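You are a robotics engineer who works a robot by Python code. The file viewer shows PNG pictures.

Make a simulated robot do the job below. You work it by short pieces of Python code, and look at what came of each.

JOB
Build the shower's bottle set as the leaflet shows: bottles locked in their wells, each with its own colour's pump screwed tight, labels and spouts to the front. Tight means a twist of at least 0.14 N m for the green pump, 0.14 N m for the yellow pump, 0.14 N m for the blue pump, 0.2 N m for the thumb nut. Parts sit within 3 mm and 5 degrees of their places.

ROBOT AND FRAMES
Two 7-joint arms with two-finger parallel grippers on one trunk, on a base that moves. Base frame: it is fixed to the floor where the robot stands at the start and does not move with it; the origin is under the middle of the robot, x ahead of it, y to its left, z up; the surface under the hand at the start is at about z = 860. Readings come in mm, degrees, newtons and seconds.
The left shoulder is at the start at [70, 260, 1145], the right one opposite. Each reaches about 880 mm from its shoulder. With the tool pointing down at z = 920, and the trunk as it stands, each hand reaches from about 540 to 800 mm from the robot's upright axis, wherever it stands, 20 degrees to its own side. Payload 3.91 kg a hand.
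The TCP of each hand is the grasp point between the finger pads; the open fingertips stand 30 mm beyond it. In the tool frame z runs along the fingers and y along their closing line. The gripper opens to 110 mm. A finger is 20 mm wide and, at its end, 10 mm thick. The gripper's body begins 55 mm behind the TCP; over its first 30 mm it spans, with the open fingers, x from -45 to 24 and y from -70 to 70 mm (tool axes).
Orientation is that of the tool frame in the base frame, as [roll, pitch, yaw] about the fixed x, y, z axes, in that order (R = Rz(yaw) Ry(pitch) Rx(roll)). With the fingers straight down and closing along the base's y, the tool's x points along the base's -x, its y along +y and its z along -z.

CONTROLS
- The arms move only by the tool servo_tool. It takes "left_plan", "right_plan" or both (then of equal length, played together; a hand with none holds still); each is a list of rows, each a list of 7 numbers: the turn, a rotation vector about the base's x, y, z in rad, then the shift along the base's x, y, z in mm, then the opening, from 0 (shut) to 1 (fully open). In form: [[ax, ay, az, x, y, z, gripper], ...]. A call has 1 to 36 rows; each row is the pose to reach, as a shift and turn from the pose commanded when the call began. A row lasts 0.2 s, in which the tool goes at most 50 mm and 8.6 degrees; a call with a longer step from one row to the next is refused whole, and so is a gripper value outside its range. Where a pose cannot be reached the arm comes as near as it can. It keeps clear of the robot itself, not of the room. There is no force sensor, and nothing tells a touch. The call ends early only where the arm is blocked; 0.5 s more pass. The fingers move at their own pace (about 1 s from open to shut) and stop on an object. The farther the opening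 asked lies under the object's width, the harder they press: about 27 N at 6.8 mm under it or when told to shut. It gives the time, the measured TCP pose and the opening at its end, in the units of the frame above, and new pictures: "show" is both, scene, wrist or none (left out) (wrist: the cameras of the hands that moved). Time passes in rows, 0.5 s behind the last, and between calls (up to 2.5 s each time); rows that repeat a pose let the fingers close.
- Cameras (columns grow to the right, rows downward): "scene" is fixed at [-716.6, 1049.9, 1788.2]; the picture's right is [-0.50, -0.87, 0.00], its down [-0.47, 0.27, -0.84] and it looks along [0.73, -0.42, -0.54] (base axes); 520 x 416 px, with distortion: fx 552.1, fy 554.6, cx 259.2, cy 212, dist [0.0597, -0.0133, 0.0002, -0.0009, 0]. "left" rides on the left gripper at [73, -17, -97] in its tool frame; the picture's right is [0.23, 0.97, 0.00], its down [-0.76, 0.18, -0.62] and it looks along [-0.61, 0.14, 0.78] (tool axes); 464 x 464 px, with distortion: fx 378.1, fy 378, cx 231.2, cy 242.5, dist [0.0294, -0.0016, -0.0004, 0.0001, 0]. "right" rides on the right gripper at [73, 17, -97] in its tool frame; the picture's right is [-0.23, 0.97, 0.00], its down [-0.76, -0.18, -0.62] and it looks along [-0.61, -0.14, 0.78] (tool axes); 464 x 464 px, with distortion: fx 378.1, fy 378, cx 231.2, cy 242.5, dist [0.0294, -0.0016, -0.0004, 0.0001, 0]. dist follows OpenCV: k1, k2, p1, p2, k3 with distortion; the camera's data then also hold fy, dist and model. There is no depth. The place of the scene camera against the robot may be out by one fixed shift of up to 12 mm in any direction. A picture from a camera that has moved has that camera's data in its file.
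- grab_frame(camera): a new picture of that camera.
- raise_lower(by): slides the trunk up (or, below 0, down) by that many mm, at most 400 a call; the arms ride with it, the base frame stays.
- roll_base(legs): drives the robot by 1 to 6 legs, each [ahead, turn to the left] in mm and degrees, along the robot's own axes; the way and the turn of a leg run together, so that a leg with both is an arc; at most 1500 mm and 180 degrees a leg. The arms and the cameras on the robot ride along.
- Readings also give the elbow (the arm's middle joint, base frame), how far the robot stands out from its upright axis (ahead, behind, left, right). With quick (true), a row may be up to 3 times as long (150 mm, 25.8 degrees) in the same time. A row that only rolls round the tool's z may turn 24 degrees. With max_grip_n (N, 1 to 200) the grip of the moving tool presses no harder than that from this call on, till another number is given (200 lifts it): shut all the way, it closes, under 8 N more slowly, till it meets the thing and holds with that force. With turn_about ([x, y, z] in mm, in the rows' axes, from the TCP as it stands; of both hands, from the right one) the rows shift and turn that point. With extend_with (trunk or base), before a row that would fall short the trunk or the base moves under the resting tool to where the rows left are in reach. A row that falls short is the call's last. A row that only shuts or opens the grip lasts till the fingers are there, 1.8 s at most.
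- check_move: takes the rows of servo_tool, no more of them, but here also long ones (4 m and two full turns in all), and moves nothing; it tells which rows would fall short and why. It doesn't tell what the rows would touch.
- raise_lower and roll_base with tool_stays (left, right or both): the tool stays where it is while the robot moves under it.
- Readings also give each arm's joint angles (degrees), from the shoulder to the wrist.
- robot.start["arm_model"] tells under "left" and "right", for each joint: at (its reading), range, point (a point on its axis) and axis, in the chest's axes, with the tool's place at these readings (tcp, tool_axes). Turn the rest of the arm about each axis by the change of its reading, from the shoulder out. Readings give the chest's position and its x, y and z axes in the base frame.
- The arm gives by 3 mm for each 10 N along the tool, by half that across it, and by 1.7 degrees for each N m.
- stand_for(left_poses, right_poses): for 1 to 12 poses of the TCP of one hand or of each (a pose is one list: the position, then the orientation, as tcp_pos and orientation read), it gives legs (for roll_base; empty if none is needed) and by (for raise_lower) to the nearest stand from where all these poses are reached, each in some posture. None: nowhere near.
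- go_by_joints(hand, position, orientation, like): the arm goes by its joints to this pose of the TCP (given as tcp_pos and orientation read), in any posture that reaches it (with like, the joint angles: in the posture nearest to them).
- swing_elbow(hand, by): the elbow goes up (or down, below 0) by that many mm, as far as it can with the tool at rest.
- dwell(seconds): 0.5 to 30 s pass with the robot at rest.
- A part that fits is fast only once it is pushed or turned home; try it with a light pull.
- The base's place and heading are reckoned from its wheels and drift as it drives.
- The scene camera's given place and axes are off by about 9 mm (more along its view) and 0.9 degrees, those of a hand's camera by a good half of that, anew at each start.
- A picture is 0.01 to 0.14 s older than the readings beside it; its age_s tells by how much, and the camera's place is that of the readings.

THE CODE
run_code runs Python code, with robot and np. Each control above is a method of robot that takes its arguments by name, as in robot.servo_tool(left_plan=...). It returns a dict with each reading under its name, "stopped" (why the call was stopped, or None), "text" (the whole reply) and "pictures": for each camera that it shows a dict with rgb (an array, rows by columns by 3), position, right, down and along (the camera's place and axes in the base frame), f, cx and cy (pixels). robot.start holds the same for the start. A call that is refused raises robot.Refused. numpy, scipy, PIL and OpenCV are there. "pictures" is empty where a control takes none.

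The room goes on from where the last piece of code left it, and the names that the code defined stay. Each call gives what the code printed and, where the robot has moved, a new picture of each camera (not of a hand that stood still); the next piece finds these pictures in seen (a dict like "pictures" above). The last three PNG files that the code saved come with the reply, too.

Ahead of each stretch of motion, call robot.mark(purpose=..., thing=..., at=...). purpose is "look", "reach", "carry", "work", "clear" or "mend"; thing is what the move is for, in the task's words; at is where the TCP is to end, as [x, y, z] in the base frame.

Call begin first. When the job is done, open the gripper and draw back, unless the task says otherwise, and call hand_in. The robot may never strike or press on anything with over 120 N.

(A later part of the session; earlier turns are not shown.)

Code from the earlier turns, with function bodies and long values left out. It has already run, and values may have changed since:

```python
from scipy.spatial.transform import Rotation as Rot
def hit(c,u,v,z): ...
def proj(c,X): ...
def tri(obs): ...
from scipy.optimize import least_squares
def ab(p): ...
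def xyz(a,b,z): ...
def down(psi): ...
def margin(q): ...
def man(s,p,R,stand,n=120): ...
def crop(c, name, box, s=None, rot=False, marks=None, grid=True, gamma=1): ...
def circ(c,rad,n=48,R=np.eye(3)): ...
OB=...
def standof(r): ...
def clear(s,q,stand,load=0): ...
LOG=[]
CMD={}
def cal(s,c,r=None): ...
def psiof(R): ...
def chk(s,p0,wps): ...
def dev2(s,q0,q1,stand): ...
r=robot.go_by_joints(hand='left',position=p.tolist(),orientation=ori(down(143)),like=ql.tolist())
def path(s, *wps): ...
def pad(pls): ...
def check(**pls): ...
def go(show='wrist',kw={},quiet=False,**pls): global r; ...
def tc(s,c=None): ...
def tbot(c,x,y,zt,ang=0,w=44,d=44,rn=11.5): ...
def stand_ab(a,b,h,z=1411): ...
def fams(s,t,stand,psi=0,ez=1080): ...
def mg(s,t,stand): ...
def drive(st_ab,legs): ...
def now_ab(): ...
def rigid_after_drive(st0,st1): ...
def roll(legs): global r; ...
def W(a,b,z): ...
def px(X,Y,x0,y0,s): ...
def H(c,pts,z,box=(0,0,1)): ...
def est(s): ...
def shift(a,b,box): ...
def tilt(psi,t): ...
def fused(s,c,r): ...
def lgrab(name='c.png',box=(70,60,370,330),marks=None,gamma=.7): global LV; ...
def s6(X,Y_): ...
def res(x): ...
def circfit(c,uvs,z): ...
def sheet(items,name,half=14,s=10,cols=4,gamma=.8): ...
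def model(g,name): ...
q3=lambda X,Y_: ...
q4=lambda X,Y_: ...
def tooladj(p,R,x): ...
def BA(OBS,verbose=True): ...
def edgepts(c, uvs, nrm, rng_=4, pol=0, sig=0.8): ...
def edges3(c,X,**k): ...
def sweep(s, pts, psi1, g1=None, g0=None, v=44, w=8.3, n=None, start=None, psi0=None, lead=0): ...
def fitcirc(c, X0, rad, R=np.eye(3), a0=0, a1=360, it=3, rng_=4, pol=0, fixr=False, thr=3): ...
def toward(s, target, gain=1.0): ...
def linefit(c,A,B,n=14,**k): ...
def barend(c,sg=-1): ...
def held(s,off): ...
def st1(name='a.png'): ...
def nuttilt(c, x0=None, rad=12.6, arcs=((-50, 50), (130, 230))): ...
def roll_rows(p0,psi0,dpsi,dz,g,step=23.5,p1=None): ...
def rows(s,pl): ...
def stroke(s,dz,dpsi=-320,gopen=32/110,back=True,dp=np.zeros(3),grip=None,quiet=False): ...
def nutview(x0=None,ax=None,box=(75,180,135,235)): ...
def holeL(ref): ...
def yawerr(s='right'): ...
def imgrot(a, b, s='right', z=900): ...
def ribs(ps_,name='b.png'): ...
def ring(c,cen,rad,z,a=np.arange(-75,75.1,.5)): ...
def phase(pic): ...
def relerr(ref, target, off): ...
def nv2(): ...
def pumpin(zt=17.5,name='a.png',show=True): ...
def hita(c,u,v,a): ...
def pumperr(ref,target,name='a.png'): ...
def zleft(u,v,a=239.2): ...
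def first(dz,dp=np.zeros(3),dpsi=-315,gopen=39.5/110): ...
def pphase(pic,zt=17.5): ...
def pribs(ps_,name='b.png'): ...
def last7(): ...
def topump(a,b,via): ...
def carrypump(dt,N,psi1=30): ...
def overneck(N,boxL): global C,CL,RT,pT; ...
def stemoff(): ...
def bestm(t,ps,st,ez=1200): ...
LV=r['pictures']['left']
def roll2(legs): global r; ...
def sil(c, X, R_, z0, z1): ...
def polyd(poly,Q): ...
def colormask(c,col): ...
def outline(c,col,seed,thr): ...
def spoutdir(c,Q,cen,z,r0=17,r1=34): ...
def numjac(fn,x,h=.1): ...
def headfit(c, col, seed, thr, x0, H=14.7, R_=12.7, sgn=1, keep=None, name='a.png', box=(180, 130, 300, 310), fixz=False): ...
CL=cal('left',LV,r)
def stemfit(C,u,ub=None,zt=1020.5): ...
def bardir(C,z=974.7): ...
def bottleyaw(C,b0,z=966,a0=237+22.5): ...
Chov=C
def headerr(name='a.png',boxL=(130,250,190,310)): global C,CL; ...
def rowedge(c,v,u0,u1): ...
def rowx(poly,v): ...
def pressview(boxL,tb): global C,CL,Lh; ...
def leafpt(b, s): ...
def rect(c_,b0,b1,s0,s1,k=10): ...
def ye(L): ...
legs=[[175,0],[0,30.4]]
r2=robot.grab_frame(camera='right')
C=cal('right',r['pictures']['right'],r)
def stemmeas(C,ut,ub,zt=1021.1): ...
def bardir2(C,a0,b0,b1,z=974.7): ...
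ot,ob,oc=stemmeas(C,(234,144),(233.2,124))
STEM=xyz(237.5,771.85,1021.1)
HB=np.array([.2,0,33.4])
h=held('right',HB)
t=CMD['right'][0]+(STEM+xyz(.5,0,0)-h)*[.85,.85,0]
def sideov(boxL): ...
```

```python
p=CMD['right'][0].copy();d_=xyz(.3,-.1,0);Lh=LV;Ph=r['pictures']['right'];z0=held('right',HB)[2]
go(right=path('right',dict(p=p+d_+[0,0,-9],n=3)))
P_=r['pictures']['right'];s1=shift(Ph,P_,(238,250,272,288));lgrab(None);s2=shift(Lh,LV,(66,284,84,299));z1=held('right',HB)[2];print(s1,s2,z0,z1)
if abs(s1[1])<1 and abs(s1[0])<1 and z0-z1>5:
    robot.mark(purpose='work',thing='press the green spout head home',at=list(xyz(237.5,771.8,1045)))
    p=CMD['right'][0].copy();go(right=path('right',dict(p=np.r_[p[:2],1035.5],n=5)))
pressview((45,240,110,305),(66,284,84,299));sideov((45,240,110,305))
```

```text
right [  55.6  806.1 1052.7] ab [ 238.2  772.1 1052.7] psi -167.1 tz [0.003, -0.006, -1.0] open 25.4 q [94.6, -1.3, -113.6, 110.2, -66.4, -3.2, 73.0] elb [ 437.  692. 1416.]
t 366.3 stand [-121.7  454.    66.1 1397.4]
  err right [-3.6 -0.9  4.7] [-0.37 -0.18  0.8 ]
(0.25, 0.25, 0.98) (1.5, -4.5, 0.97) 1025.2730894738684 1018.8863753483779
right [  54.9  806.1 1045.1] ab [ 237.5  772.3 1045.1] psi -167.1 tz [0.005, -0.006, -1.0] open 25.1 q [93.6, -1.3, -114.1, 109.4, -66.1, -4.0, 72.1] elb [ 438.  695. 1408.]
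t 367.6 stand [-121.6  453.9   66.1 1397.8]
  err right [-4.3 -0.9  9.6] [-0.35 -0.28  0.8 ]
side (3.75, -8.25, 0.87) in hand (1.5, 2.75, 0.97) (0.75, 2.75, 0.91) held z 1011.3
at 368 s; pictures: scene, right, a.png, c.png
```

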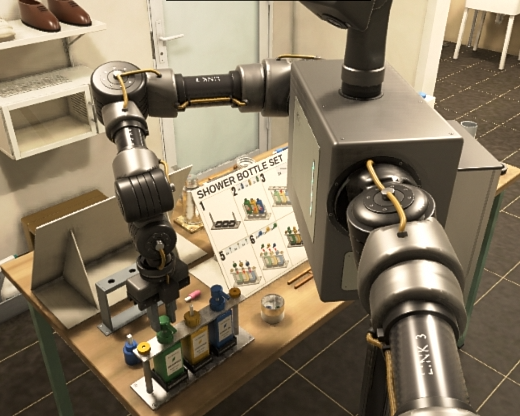

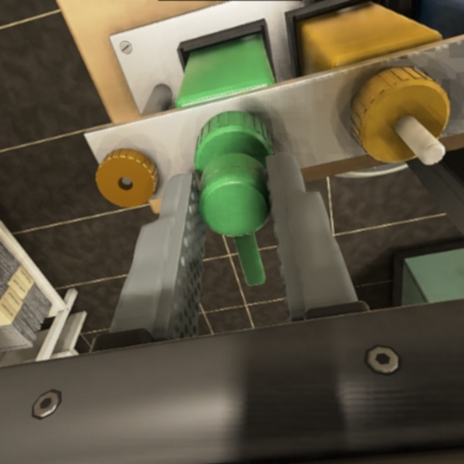

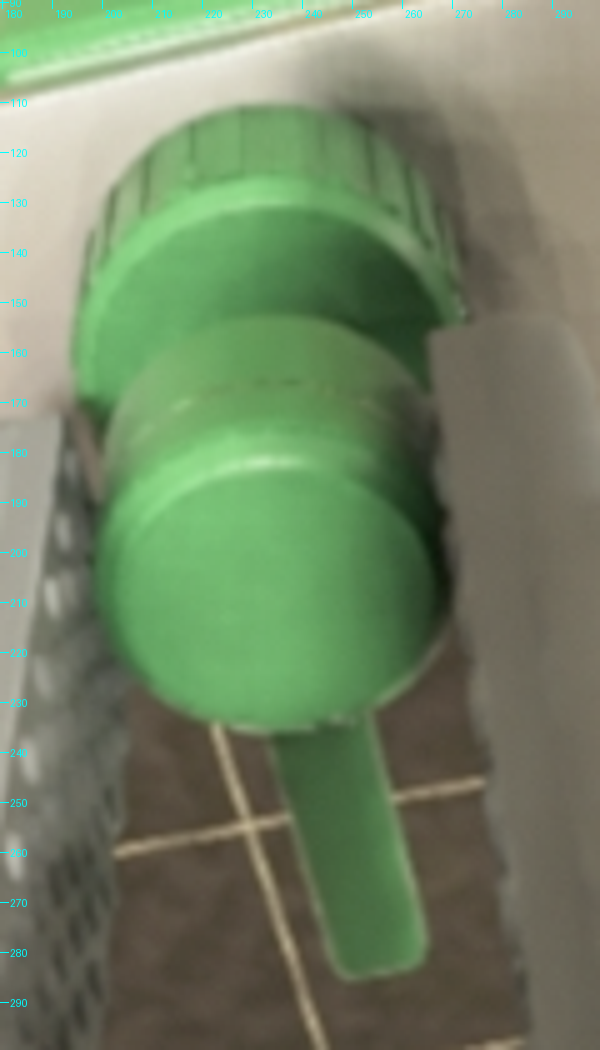

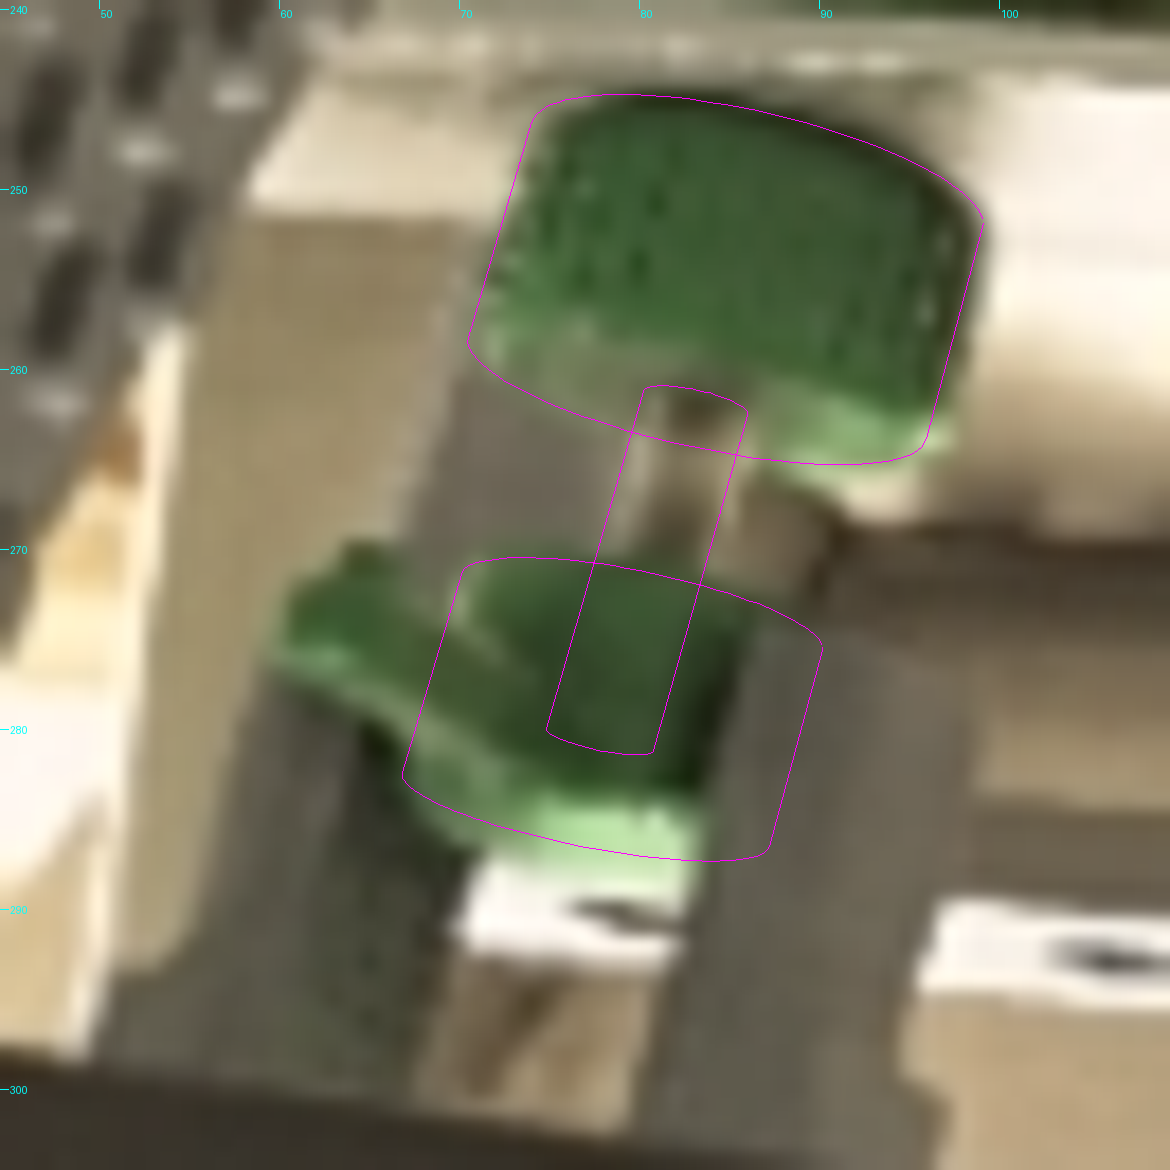

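```python
for k,v in OB.items(): print(k,v.min(0).round(),v.max(0).round())
p=CMD['right'][0].copy();ps=psiof(CMD['right'][1])%360;g=38/110
p1=np.r_[p[:2],1040.5]
pr0=[(p1,down(ps),0),(p1,down(ps),g),(np.r_[p[:2],1053],down(ps),g),(np.r_[p[:2],1076],down(ps),g)]
pr1=sweep('right',[xyz(275,755,1115),xyz(400,690,1172),xyz(540,610,1194),xyz(660,535,1194),xyz(785,462,1180)],103.2,g0=g,g1=44/110,start=pr0[-1][0],psi0=ps)
pr2=sweep('right',[xyz(797,463,1100),xyz(800,465,893)],103.2,g0=44/110,start=pr1[-1][0],psi0=103.2)
print(len(pr1),len(pr2),check(right=pr0+pr1+pr2))
st=standof(r)
for P in (pr1[::2]+[pr1[-1]]+pr2[1::2]+[pr2[-1]]):
    q,E,_=man('right',P[0],P[1],st,90);kk=(q[:,2]<30)&(E[:,2]>1230)
    if not kk.any(): print(ab(P[0]).round(),'none');continue
    i=np.argmax(margin(q[kk]));print(ab(P[0]).round(),margin(q[kk])[i].round(),q[kk][i].round(),ab(E[kk][i]).round(),clear('right',q[kk][i],st))
```

```text
l1 [335. 100. 860.] [ 478.  515. 1133.]
l2 [ 328. -350.  860.] [ 468.   72. 1130.]
l3 [590. 415. 860.] [ 735.  850. 1120.]
box [ 515. -580. 1000.] [ 592. -229. 1042.]
sbox [ 516. -214.  940.] [592. -96. 965.]
brass [ 545. -165.  965.] [ 565. -145.  995.]
faucet [635. 330. 960.] [ 770.  390. 1050.]
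rack [455. 620. 960.] [ 495.  795. 1025.]
glass [205. 450. 860.] [260. 505. 915.]
20 9 every row is in reach
[ 252.  767. 1090.] 22.0 [ 103.    0. -116.  115.  -62.    1.   81.] [ 440.  681. 1468.] (184, 'cam', 'rack')
[ 302.  741. 1133.] 22.0 [ 112.    8. -120.  122.  -57.    5.   88.] [ 473.  638. 1524.] (150, 'f2', 'rack')
[ 360.  711. 1160.] 18.0 [ 112.   21. -116.  126.  -64.    7.   89.] [ 528.  576. 1524.] (121, 'f2', 'rack')
[ 421.  678. 1177.] 16.0 [ 114.   32. -116.  127.  -68.    9.   88.] [ 566.  510. 1524.] (117, 'f2', 'rack')
[ 482.  644. 1189.] 11.0 [ 116.   43. -117.  125.  -73.   11.   85.] [ 589.  441. 1518.] (70, 'f2', 'l3')
[ 543.  608. 1194.] 15.0 [ 125.   50. -129.  121.  -69.   13.   80.] [ 591.  386. 1532.] (40, 'f2', 'l3')
[ 604.  570. 1194.] 16.0 [-43. 131.  28. 114. -58.  17.  77.] [ 575.  357. 1568.] (52, 'f1', 'l3')
[ 664.  532. 1194.] 21.0 [-42. 125.  26. 104. -63.  19.  72.] [ 582.  323. 1547.] (42, 'f1', 'l3')
[ 725.  496. 1189.] 21.0 [-43. 123.  21.  91. -63.  23.  67.] [ 585.  315. 1537.] (77, 'f1', 'l3')
[ 776.  467. 1182.] 21.0 [-45. 126.  11.  80. -54.  31.  69.] [ 586.  333. 1538.] (116, 'f1', 'l3')
[ 785.  462. 1180.] 20.0 [-46. 127.  10.  77. -53.  33.  70.] [ 587.  336. 1536.] (117, 'f1', 'faucet')
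[ 795.  463. 1123.] 12.0 [-54. 135.  -8.  77. -23.  37.  86.] [ 591.  388. 1529.] (76, 'f1', 'faucet')
[ 798.  464. 1046.] 21.0 [  96.   61. -126.   61.  -63.   17.   56.] [ 614.  338. 1400.] (60, 'f1', 'faucet')
[800. 465. 968.] 28.0 [  81.   57. -119.   51.  -56.   18.   54.] [ 611.  363. 1345.] (6, 'cam', 'faucet')
[800. 465. 905.] 32.0 [  68.   50. -114.   36.  -52.   22.   50.] [ 597.  397. 1288.] (-1, 'cam', 'faucet')
[800. 465. 893.] 31.0 [  66.   48. -115.   33.  -50.   24.   50.] [ 593.  405. 1276.] (-1, 'f1', 'l3')
at 368 s; pictures: scene
```

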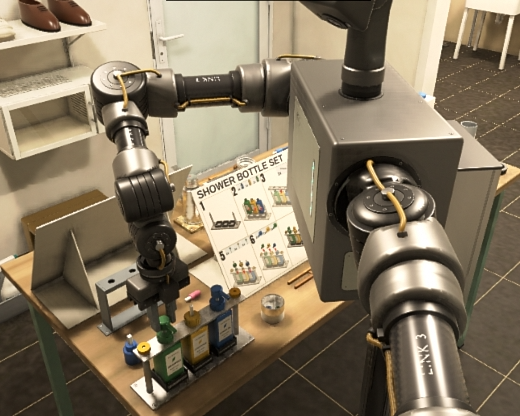

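```python
pr1=sweep('right',[xyz(275,755,1115),xyz(400,690,1172),xyz(540,610,1194),xyz(660,535,1194),xyz(790,470,1180)],283.2,g0=g,g1=44/110,start=pr0[-1][0],psi0=ps)
pr2=sweep('right',[xyz(797,466,1100),xyz(800,465,893)],283.2,g0=44/110,start=pr1[-1][0],psi0=283.2)
txt=check(right=pr0+pr1+pr2);print(txt)
for P in (pr2[1::2]+[pr2[-1]]):
    q,E,_=man('right',P[0],P[1],st,90);kk=(q[:,2]<30)&(E[:,2]>1230)
    i=np.argmax(margin(q[kk]));print(ab(P[0]).round(),margin(q[kk])[i].round(),q[kk][i].round(),ab(E[kk][i]).round(),clear('right',q[kk][i],st))
print(fams('right',(237.5,704,1045),st,13.5),'|',fams('right',(237.5,704,1092),st,13.5))
if txt.startswith('every'):
    robot.mark(purpose='clear',thing='green spout head',at=list(pr0[-1][0]))
    go(right=pr0);Cg=cal('right',r['pictures']['right'],r);crop(Cg,'b.png',(170,70,310,260),gamma=.8)
    if not r['stopped']:
        robot.mark(purpose='reach',thing='yellow spout head',at=list(xyz(800,465,893)))
        go(right=pr1);C=cal('right',r['pictures']['right'],r);crop(C,'a.png',(60,0,400,300),gamma=.8,marks=[proj(C,xyz(800,465,875))])
```

```text
every row is in reach
[ 796.  467. 1123.] 13.0 [ 111.   62. -134.   66.  -70.   19. -123.] [ 609.  328. 1449.] (79, 'f2', 'faucet')
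[ 798.  466. 1045.] 21.0 [  96.   61. -126.   61.  -63.   17. -124.] [ 614.  340. 1400.] (62, 'f2', 'faucet')
[800. 465. 968.] 28.0 [  80.   57. -119.   51.  -56.   18. -126.] [ 611.  363. 1345.] (33, 'body', 'faucet')
[800. 465. 905.] 32.0 [  68.   50. -114.   36.  -52.   22. -130.] [ 597.  397. 1288.] (3, 'f2', 'l3')
[800. 465. 893.] 31.0 [  66.   48. -115.   33.  -50.   24. -130.] [ 593.  405. 1276.] (-1, 'f2', 'l3')
up m18 [97, -1, -120, 125, -61, -11, -96] e[440, 688, 1428] | up m14 [112, -5, -127, 129, -46, -5, -92] e[404, 688, 1523]
right [  55.7  804.8 1077.7] ab [ 238.   770.8 1077.7] psi -167.1 tz [0.005, -0.006, -1.0] open 37.8 q [97.1, -0.5, -111.1, 112.7, -68.0, -1.0, 74.7] elb [ 437.  689. 1434.]
t 369.2 stand [-120.8  453.5   66.1 1397.7]
  err right [-3.5 -2.2  1.7] [-0.35 -0.28  0.8 ]
right [ 657.4  635.4 1183.9] ab [ 785.1  468.5 1183.9] psi -76.2 tz [0.011, -0.001, -1.0] open 44.0 q [122.1, 62.1, -137.0, 71.2, -77.4, 18.7, -122.5] elb [ 601.  316. 1483.]
t 373.8 stand [-121.2  454.3   66.1 1398.3]
  err right [-4.4 -2.6  3.9] [-0.05 -0.63  0.6 ]
at 374 s; pictures: scene, right, b.png, a.png
```

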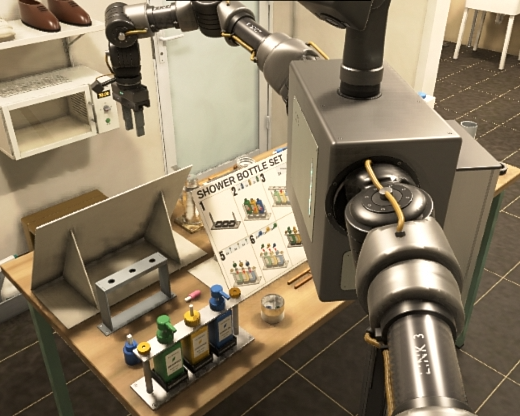

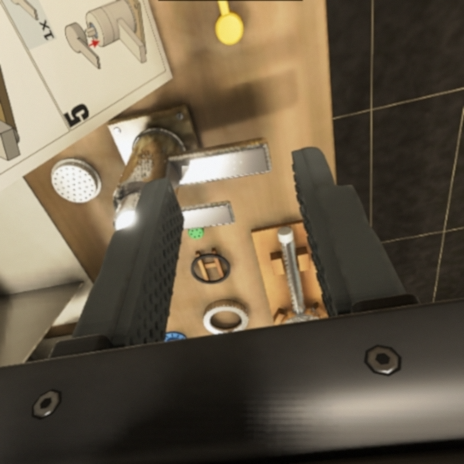

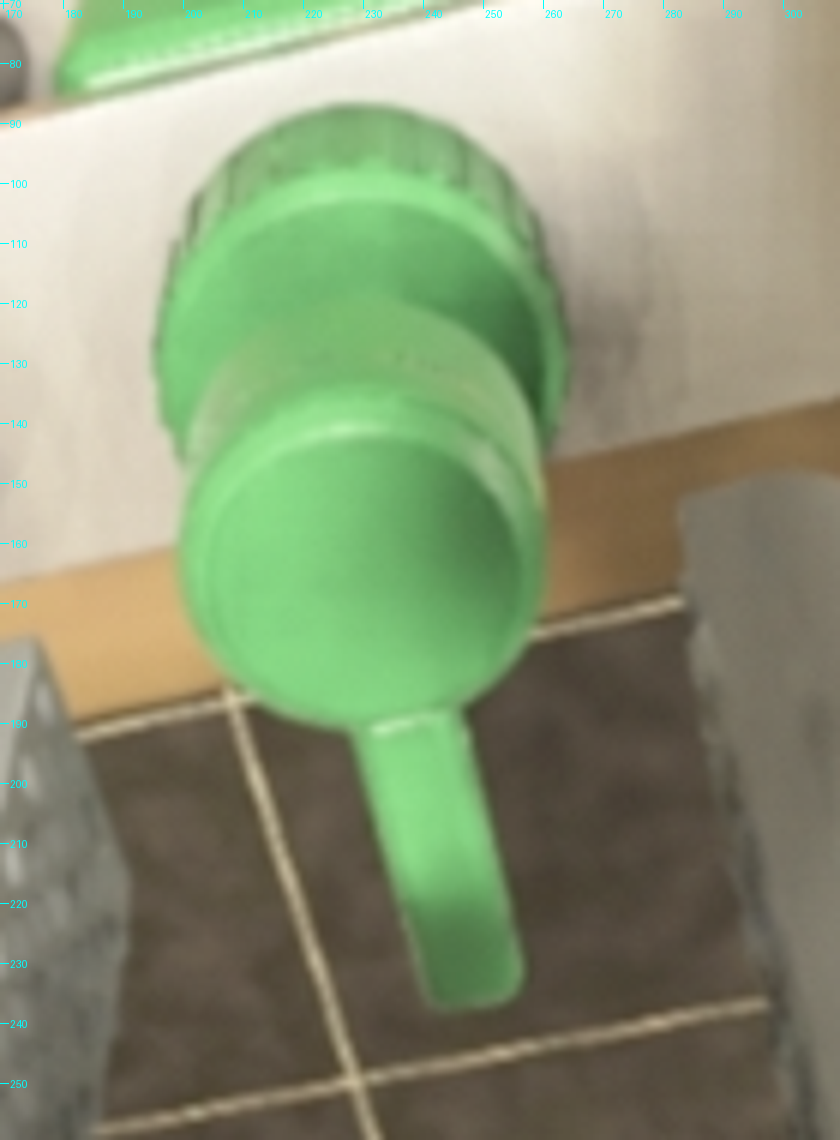

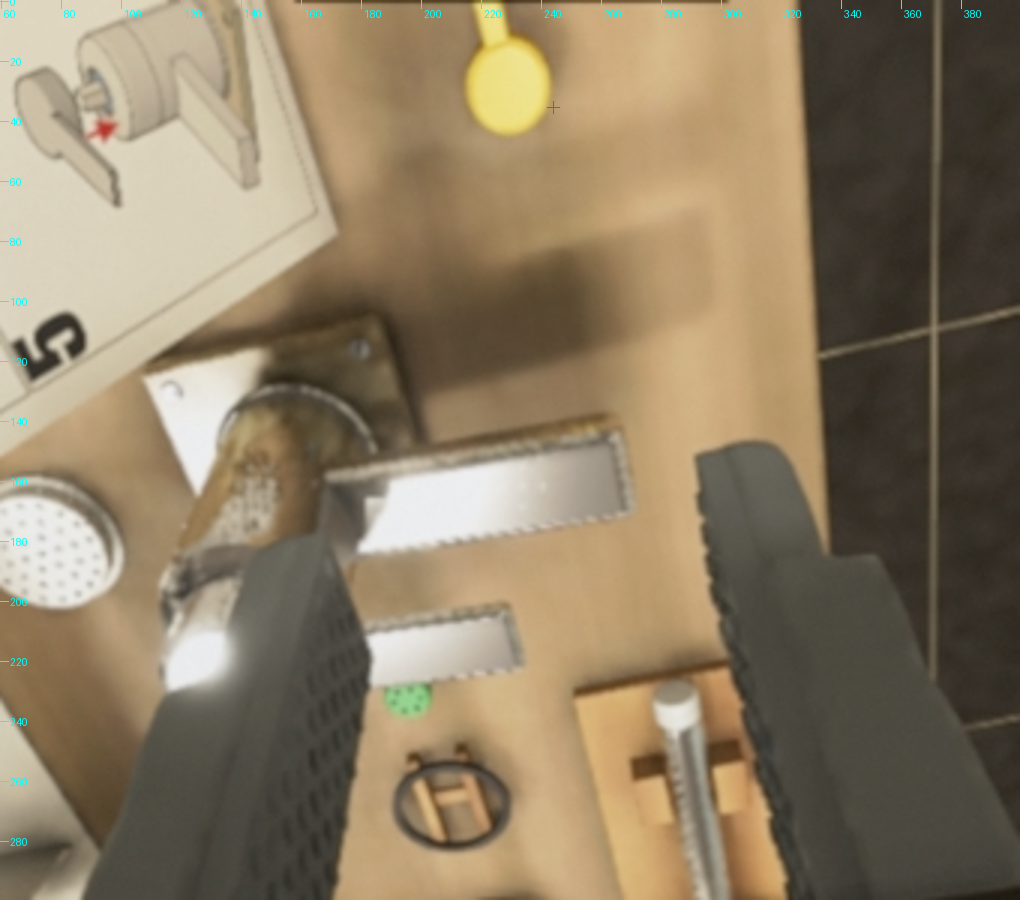

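```python
Qg=outline(Cg,'green',(229,165),.03)[::4];og_=fitcirc(Cg,hit(Cg,229.5,164,1026),12.6,rng_=3,a0=193-100,a1=193+100);print(ab(og_[0]),og_[1:])
print('green spout (base)',spoutdir(Cg,Qg[Qg[:,1]>194],og_[0],1022),'bar',bardir2(Cg,237.5,690,835))
oy=fitcirc(C,hit(C,229,28.5,875.5),12.6,rng_=3);print('yellow',ab(oy[0]),oy[1:]);YH=oy[0]
v=hit(C,222.6,1,874)-YH;print('spout dir table',np.degrees(np.arctan2(*ab(v)[[1,0]])))
print('leaflet corner',ab(hit(C,171.5,78,861)),ab(hit(C,148,0,861)))
print('tap plate',[ab(hit(C,*u,866)).round() for u in((107,123),(185,105),(199,145))])
print('tap column base',ab(hit(C,159,153,872)).round())
for z in(950,980,1010,1040): print(z,'spout',[ab(hit(C,*u,z)).round() for u in((265,143),(270,171),(180,184))],'lever',[ab(hit(C,*u,z)).round() for u in((229,201),(234,221))])
Ctop=C
```

```text
[ 236.57  772.05 1026.  ] (np.float64(12.75), 0.1, 58)
green spout (base) (np.float64(-167.2), [[-166.9, 4.6], [-165.3, -4.8]], np.float64(42.6)) bar [(np.float64(218.1), np.float64(-0.16), 0.13), (np.float64(257.6), np.float64(0.27), 0.2)]
yellow [787.52 473.67 875.5 ] (np.float64(12.64), 0.08, 59)
spout dir table 92.27272839433576
leaflet corner [719.31 440.75 861.  ] [719.6  509.51 861.  ]
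tap plate [array([637., 413., 866.]), array([726., 413., 866.]), array([728., 366., 866.])]
tap column base [682. 369. 872.]
950 spout [array([802., 390., 950.]), array([802., 361., 950.]), array([714., 367., 950.])] lever [array([756., 337., 950.]), array([756., 311., 950.])]
980 spout [array([801., 404., 980.]), array([801., 377., 980.]), array([721., 383., 980.])] lever [array([760., 355., 980.]), array([760., 332., 980.])]
1010 spout [array([ 801.,  417., 1010.]), array([ 801.,  394., 1010.]), array([ 729.,  398., 1010.])] lever [array([ 764.,  374., 1010.]), array([ 764.,  353., 1010.])]
1040 spout [array([ 801.,  431., 1040.]), array([ 801.,  410., 1040.]), array([ 737.,  414., 1040.])] lever [array([ 768.,  393., 1040.]), array([ 767.,  374., 1040.])]
at 374 s; pictures: none, as the robot has not moved
```

```python
off=np.array([3.5,2,-3])
pr=sweep('right',[np.r_[YH[:2],1120]+off,np.r_[YH[:2],938]+off],285.2,g1=38/110)
print(len(pr),check(right=pr));go(right=pr)
print(clear('right',np.array(r['right_joint angles']),standof(r)))
C=cal('right',r['pictures']['right'],r);crop(C,'a.png',(170,20,300,200),gamma=.8,marks=[proj(C,circ(YH,12.6))])
```

```text
Traceback (most recent call last):
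  File "code178", line 3, in <module>
    print(len(pr),check(right=pr));go(right=pr)
                  ~~~~~^^^^^^^^^^
  File "code32", line 27, in check
    return robot.check_move(**{s+'_plan':rows(s,v) for s,v in pad(pls).items()})['text']
           ~~~~~~~~~~~~~~~~^^^^^^^^^^^^^^^^^^^^^^^^^^^^^^^^^^^^^^^^^^^^^^^^^^^^^
Refused: the rows must be a list of 1 to 36 entries
at 374 s; pictures: none, as the robot has not moved
```

```python
pr=sweep('right',[np.r_[YH[:2],1120]+off,np.r_[YH[:2],938]+off],-74.8,g1=38/110)
txt=check(right=pr);print(len(pr),txt);assert len(pr)<12 and txt.startswith('every');go(right=pr)
print(clear('right',np.array(r['right_joint angles']),standof(r)))
C=cal('right',r['pictures']['right'],r);crop(C,'a.png',(170,20,300,200),gamma=.8,marks=[proj(C,circ(YH,12.6))])
```

```text
8 every row is in reach
right [659.1 642.4 937.8] ab [788.4 474.9 937.8] psi -74.3 tz [0.007, 0.006, -1.0] open 38.0 q [79.5, 55.4, -125.7, 54.4, -48.2, 18.5, -121.3] elb [ 612.  374. 1339.]
t 375.9 stand [-120.5  453.4   66.1 1397.4]
  err right [-2.9 -0.6  2.8] [ 0.33 -0.43  0.5 ]
(10, 'f2', 'l3')
at 376 s; pictures: scene, right, a.png
```

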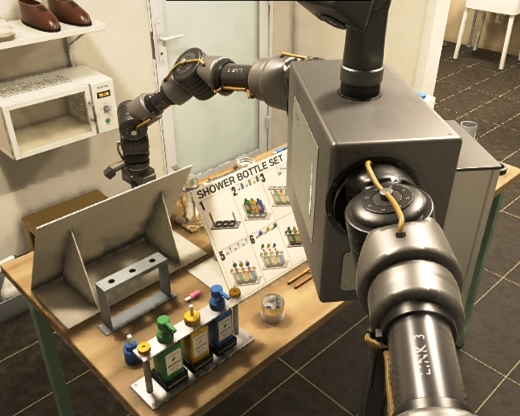

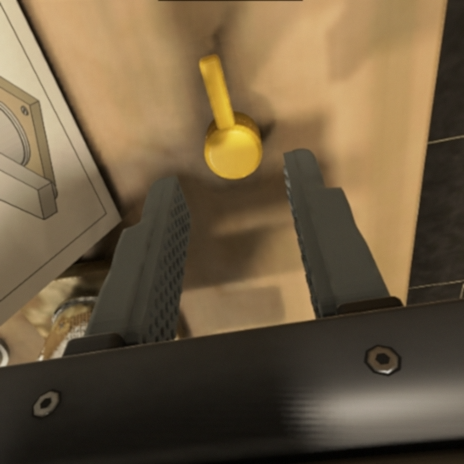

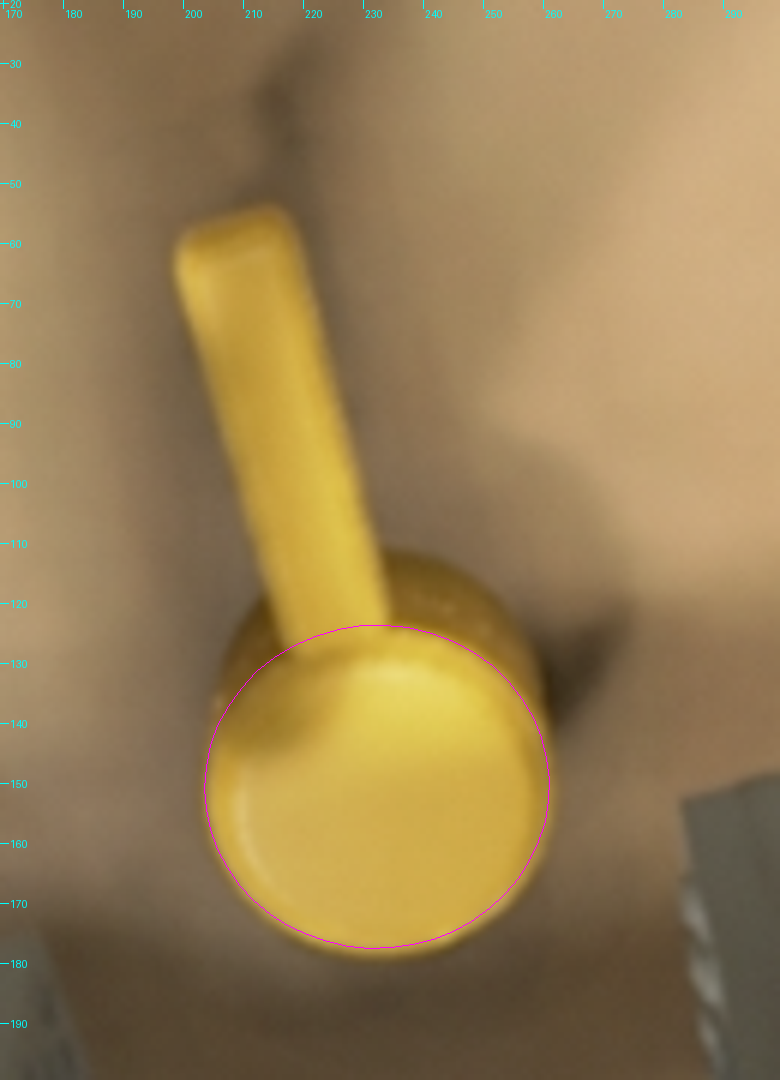

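```python
cm=colormask(C,'yellow');print(cm[160,235],cm[118,245],cm[150,190],cm[100,245],cm[80,213],cm[190,235],cm[130,267])
hy=headfit(C,'yellow',(233,150),.42,[YH[0],YH[1],860.5],fixz=True,box=(185,45,275,190));print(hy,ab(hy[0]))
t2=np.r_[hy[0][:2],893.];t=toward('right',t2);t=t2+(t-t2)*[.85,.85,.7];print(t-t2)
psY=hy[3][0]-180-.5;print(psY)
pr=path('right',dict(p=np.r_[t[:2],917],R=down(psY),n=2,g=38/110),dict(p=t,n=3));print(check(right=pr))
```

```text
0.5772946859903382 0.6598984771573604 0.2597864768683274 0.30824372759856633 0.6510989010989011 0.3197278911564626 0.391304347826087
(array([659.04, 641.02, 860.5 ]), 67, 0.46, (np.float64(107.2), [[107.8, 4.5], [111.2, -4.4]], np.float64(39.8))) [788.   473.59 860.5 ]
[ 2.96  1.1  -1.78]
-73.3
every row is in reach
at 376 s; pictures: scene, a.png
```

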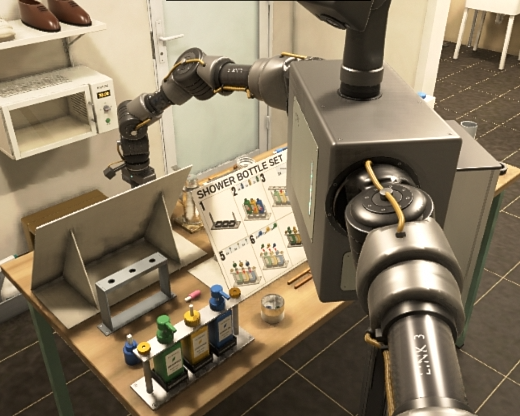

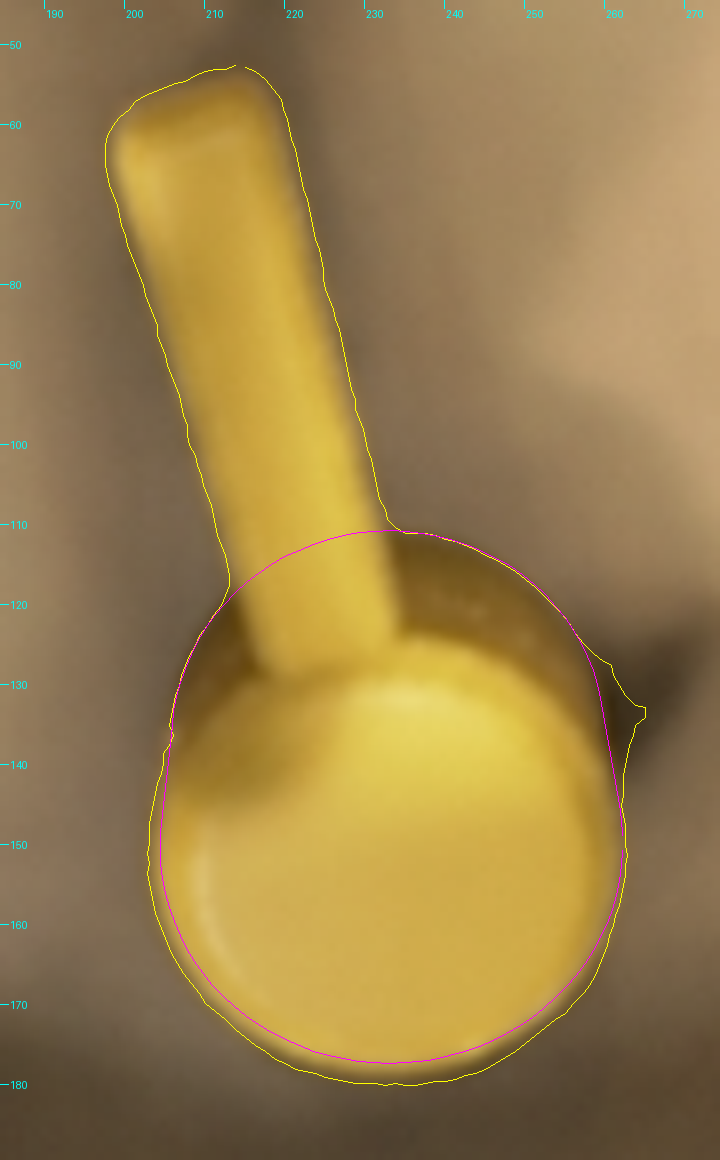

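```python
go(right=pr)
c=tc('right',r['pictures']['right'])
print(headfit(c,'yellow',(235,205),.45,[0,0,est('right')[2]-860.5],sgn=-1,fixz=True,box=(180,70,300,250)))
```

```text
right [659.  640.4 893.1] ab [787.8 473.  893.1] psi -72.4 tz [0.006, 0.005, -1.0] open 38.0 q [72.1, 51.4, -125.8, 46.6, -42.5, 21.9, -122.5] elb [ 606.  391. 1304.]
t 377.4 stand [-120.5  453.7   66.1 1397.4]
  err right [-3.  -1.7  1.9] [ 0.31 -0.32  0.9 ]
(array([ 0.23,  0.67, 32.74]), 91, 0.52, (np.float64(-1.9), [[-14.5, 4.7], [19.9, -7.8]], np.float64(41.4)))
at 377 s; pictures: scene, right, a.png
```

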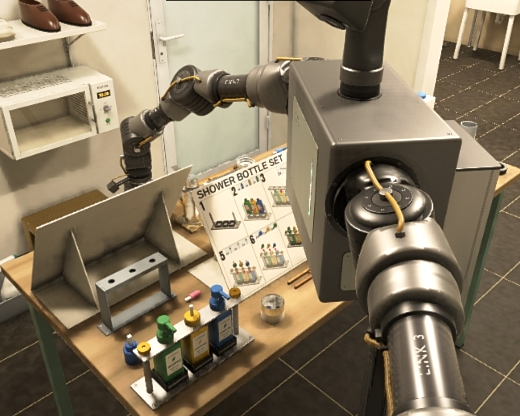

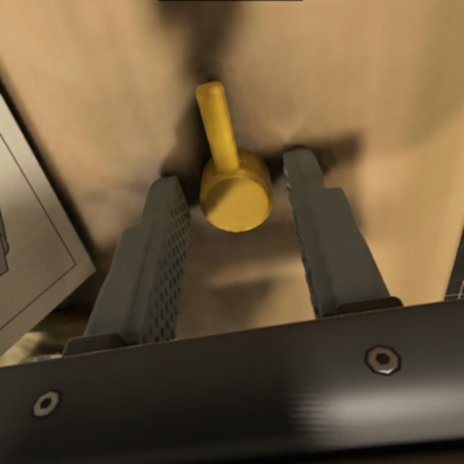

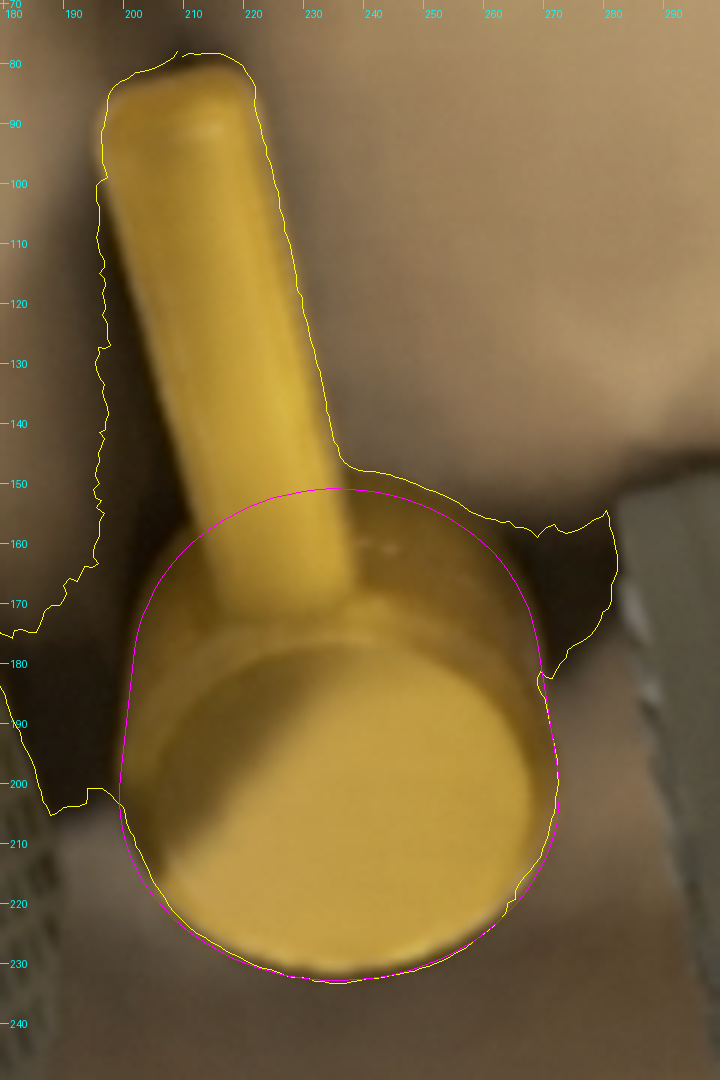

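```python
p=CMD['right'][0].copy();ps=psiof(CMD['right'][1]);print(ps)
tg=xyz(237.6,704.3,1094)+[3.3,1,-2]
up=[(p+[0,0,z],down(ps),0) for z in(12,45,90,137,184,230)]
pr=[(p,down(ps),0)]+up+sweep('right',[np.r_[p[:2],1165]+xyz(-8,3,0),xyz(720,505,1194),xyz(640,548,1196),xyz(540,612,1196),xyz(410,688,1172),xyz(290,712,1120),tg],12.7,g0=0,start=up[-1][0],psi0=ps)
txt=check(right=pr);print(len(pr),txt);print([tuple(ab(x[0]).round().astype(int).tolist()) for x in pr[6:]])
assert txt.startswith('every')
robot.mark(purpose='carry',thing='yellow spout head onto the yellow pump stem',at=list(xyz(237.6,704.3,1044)))
go(right=pr)
c=tc('right',r['pictures']['right']);C=cal('right',r['pictures']['right'],r)
crop(C,'a.png',(170,60,310,250),gamma=.8,marks=[proj(C,xyz(237.6,704.3,1021))])
```

```text
-73.3
27 every row is in reach
[(791, 474, 1121), (790, 474, 1139), (777, 479, 1172), (747, 493, 1188), (714, 508, 1194), (682, 525, 1195), (650, 542, 1196), (618, 561, 1196), (588, 581, 1196), (557, 601, 1196), (526, 621, 1196), (496, 642, 1192), (466, 662, 1186), (435, 679, 1178), (401, 690, 1170), (368, 697, 1158), (335, 704, 1143), (302, 710, 1127), (270, 712, 1109), (250, 707, 1098), (241, 705, 1092)]
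right [  69.   739.3 1095.3] ab [ 236.   704.  1095.3] psi 13.4 tz [-0.005, 0.013, -1.0] open 24.9 q [101.9, 1.4, -113.2, 130.2, -64.7, -6.0, -92.1] elb [ 445.  676. 1463.]
t 383.5 stand [-120.9  454.7   66.1 1398.2]
  err right [-4.8 -1.6  3.3] [0.76 0.28 0.7 ]
at 383 s; pictures: scene, right, a.png
```

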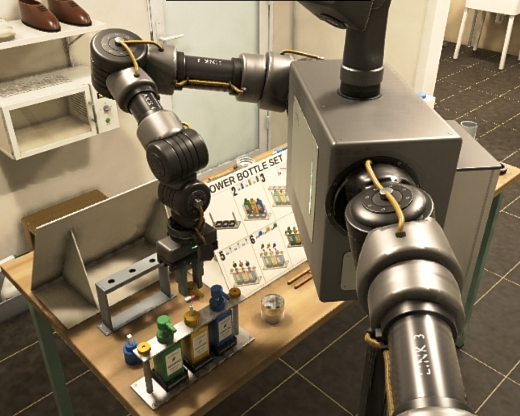

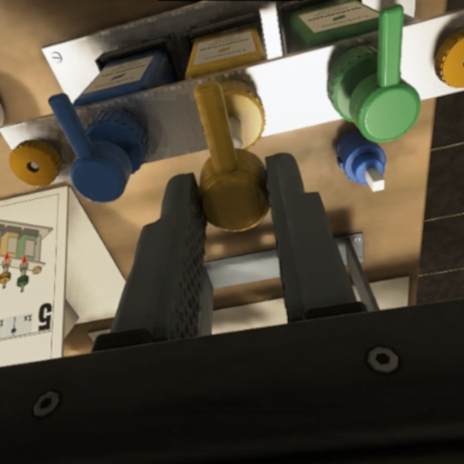

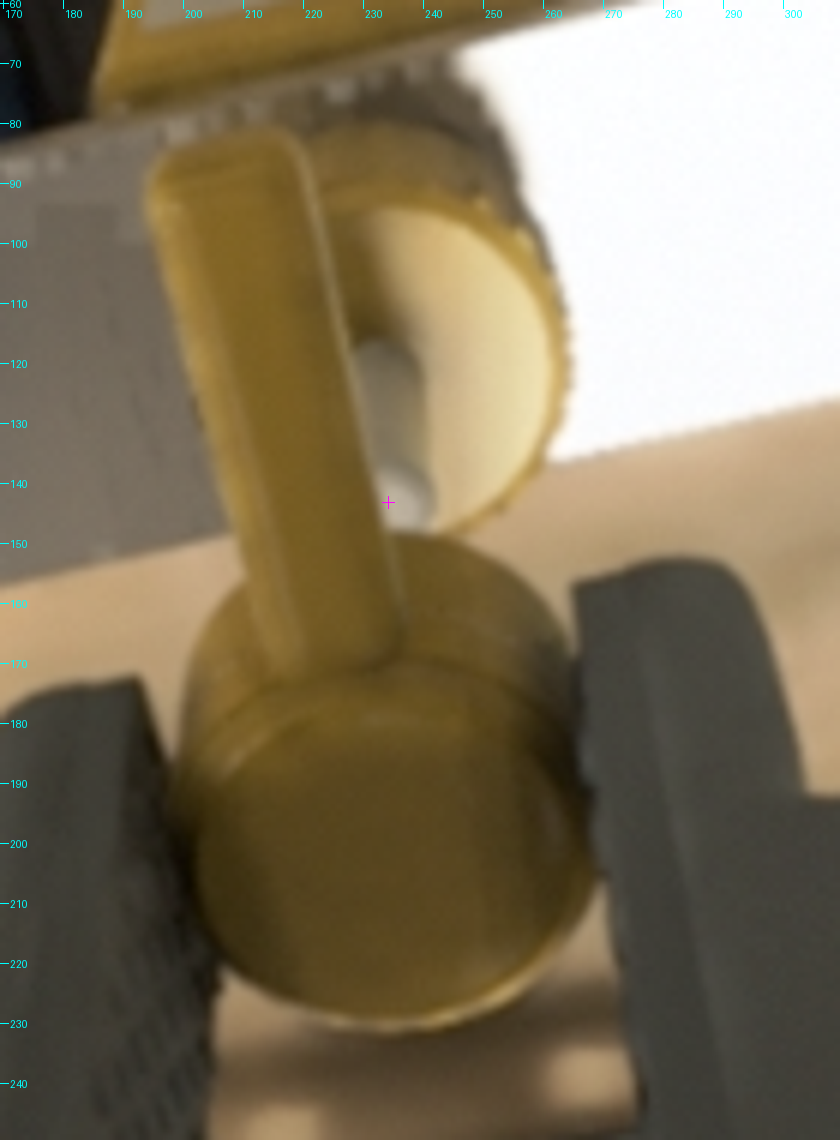

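```python
def inhand(pic,zb,x0,name=None):
    c=tc('right',pic)
    a=fitcirc(c,[x0,0,zb],12.6,rng_=4,a0=15,a1=60,fixr=True,it=1);
    t=np.radians(np.r_[np.linspace(12,55,25),np.linspace(-60,-40,8)]);e1,s1=edges3(c,np.c_[x0+12.6*np.cos(t[:25]),12.6*np.sin(t[:25]),t[:25]*0+zb],rng_=3)
    t2=np.radians(np.linspace(125,150,20));t3=np.radians(np.linspace(210,235,20))
    E=[np.array([hit(c,*q,zb)[:2] for q in e1])]
    for tt in(t2,t3):
        e,s_=edges3(c,np.c_[x0+12.6*np.cos(tt),12.6*np.sin(tt),tt*0+zb-14.7],rng_=3);E.append(np.array([hit(c,*q,zb-14.7)[:2] for q in e]))
    Q=np.vstack(E);f=least_squares(lambda x:np.linalg.norm(Q-x[:2],axis=1)-x[2],[x0,0,12.6],loss='cauchy',f_scale=.2);return f.x.round(2)
Pb=[L for L in LOG if len(L)==4 and abs(L[2]['time_s']-341.4)<.06][0][1];Pg=[L for L in LOG if len(L)==4 and abs(L[2]['time_s']-365.4)<.06][0][1]
print('blue',inhand(Pb,32.9,-.2),'green',inhand(Pg,33.4,.2),'yellow',inhand(r['pictures']['right'],32.75,1))
ot=fitcirc(C,xyz(237.6,704.3,1021.1),3.7,rng_=2.5,a0=13+75,a1=13+200,fixr=True);ob=fitcirc(C,xyz(237.6,704.3,995.1),3.7,rng_=3,a0=13+90,a1=13+205,fixr=True)
oc=fitcirc(C,xyz(237.6,704.3,993.8),16.5,rng_=3,a0=13+40,a1=13+150,fixr=True);ot2=fitcirc(C,xyz(237.6,704.3,995),14.6,rng_=3,a0=13+40,a1=13+175)
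print([(ab(o[0]).round(2),o[1:]) for o in(ot,ob,oc,ot2)])
Cy0=cal('right',*[(L[1],L[2]) for L in LOG if len(L)==4 and abs(L[2]['time_s']-365.4)<.06][0])
print('from the other side',ab(tri([(C,234,143.3),(Cy0,415.5,134.5)])[0]),tri([(C,234,143.3),(Cy0,415.5,134.5)])[1])
# spout edges
pT,RT=fused('right',r['pictures']['right'],r);dirs=[]
for y in(4.3,-4.3):
    Pn=np.array([[x,y,20] for x in np.linspace(18,37,30)]);e,s_=edges3(c,Pn,rng_=5);W=np.array([hit(c,*q,20) for q in e[s_>2]]);dirs.append((np.polyfit(W[:,0],W[:,1],1).round(3),np.polyval(np.polyfit(W[:,0],W[:,1],1),30).round(2)))
print(dirs,bardir2(C,237.5,600,660),bardir2(C,237.5,720,830))
crop(C,'a.png',(185,70,280,240),gamma=.7,marks=[proj(C,circ(o[0],o[1])) for o in(ot,ob,oc)]+[proj(c,[[x,y,20] for x in(12,40)]) for y in(4.3,-4.3)])
```

```text
blue [-0.31  0.12 12.89] green [ 0.36 -0.37 12.92] yellow [ 2.01 -0.19 12.58]
[(array([ 237.17,  704.45, 1021.1 ]), (3.7, 0.05, 33)), (array([238.1 , 704.45, 995.1 ]), (3.7, 0.05, 48)), (array([237.39, 704.52, 993.8 ]), (16.5, 0.1, 43)), (array([238.  , 704.28, 995.  ]), (np.float64(14.56), 0.05, 53))]
from the other side [ 238.11  704.16 1019.68] [array([ 0.1, -0.1]), array([ 0.2, -0.1])]
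[(array([0.04, 3.27]), np.float64(4.56)), (array([ 0.03, -4.31]), np.float64(-3.5))] [(np.float64(217.2), np.float64(0.17), 0.07), (np.float64(257.8), np.float64(0.68), 0.05)] [(np.float64(218.0), np.float64(0.16), 0.11), (np.float64(257.3), np.float64(0.07), 0.06)]
at 383 s; pictures: a.png
```

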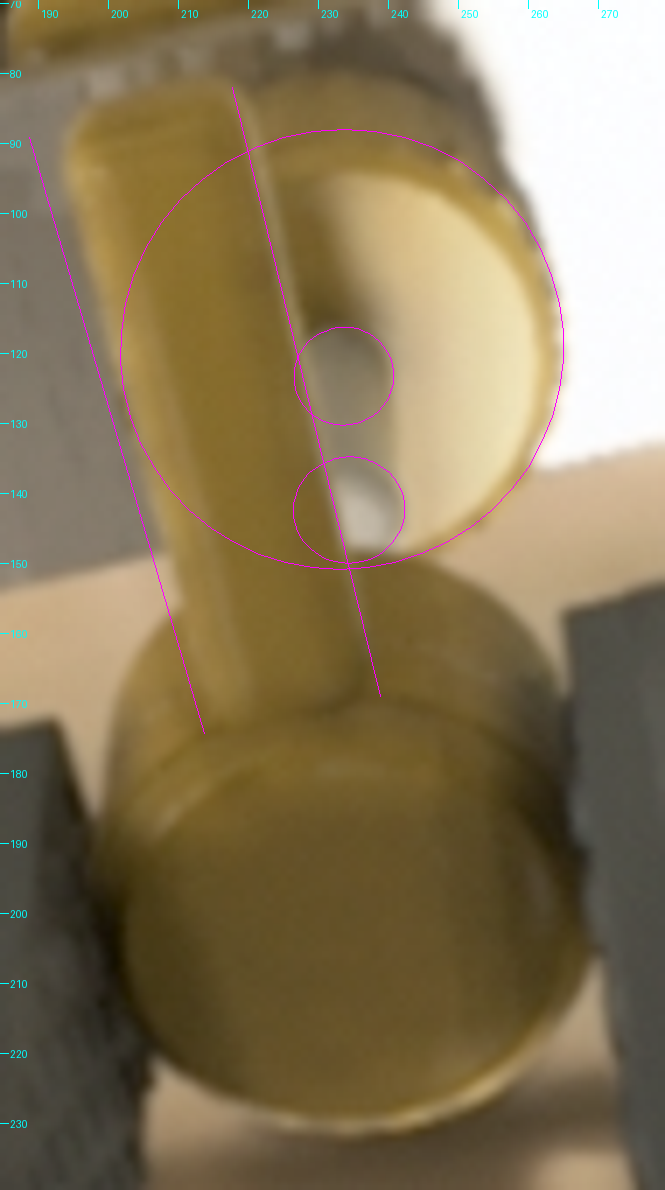

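```python
STEM=xyz(237.4,704.35,1021.1);BASE=ob[0].copy();COL=oc[0].copy();HB=np.array([1.2,0,32.75]);TOPF=ot2
Rn=Rot.from_rotvec(np.radians([-.5,-.2,0])).as_matrix()@down(14.2)
h=held('right',HB);print(ab(h-STEM));hn=fused('right',r['pictures']['right'],r)[0]+Rot.from_rotvec(np.radians([-.5,-.2,0])).as_matrix()@RT@HB
t=CMD['right'][0]+(STEM+xyz(-.7,0,0)-hn)*[.85,.85,0];t[2]=1056.3;print(t-CMD['right'][0])
go(right=path('right',dict(p=t,R=Rn,n=4)))
def yerr():
    global C
    C=cal('right',r['pictures']['right'],r);h=held('right',HB)
    o=fitcirc(C,TOPF[0],TOPF[1],rng_=4,a0=13+80,a1=13+175,fixr=True);e=o[0]-TOPF[0];o2=fitcirc(C,BASE+e,3.7,rng_=2,a0=13+110,a1=13+180,fixr=True)
    print('collar shift',ab(e),o[1:],'base shift',ab(o2[0]-BASE),'raw',ab(h-STEM),'tied',ab(h-e-STEM))
    crop(C,'a.png',(185,70,280,240),gamma=.6,marks=[proj(C,circ(BASE+e,3.7)),proj(C,circ(o[0],o[1])),proj(C,circ(h,12.6))]);return h-e-STEM
eH=yerr()
```

```text
[-3.36 -0.58 41.14]
[  1.99   1.24 -35.7 ]
right [  70.1  740.5 1057.7] ab [ 237.3  704.9 1057.7] psi 14.9 tz [-0.004, 0.001, -1.0] open 24.9 q [96.6, 1.2, -116.6, 126.1, -64.3, -9.6, -97.7] elb [ 448.  683. 1427.]
t 384.6 stand [-120.8  454.9   66.1 1398.2]
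  err right [-5.7 -1.7  1.4] [0.55 0.42 0.7 ]
collar shift [-1.    1.41  0.  ] (np.float64(14.56), 0.16, 46) base shift [-1.17  1.37  0.  ] raw [-0.06  0.59  3.77] tied [ 0.94 -0.82  3.77]
at 385 s; pictures: scene, right, a.png
```

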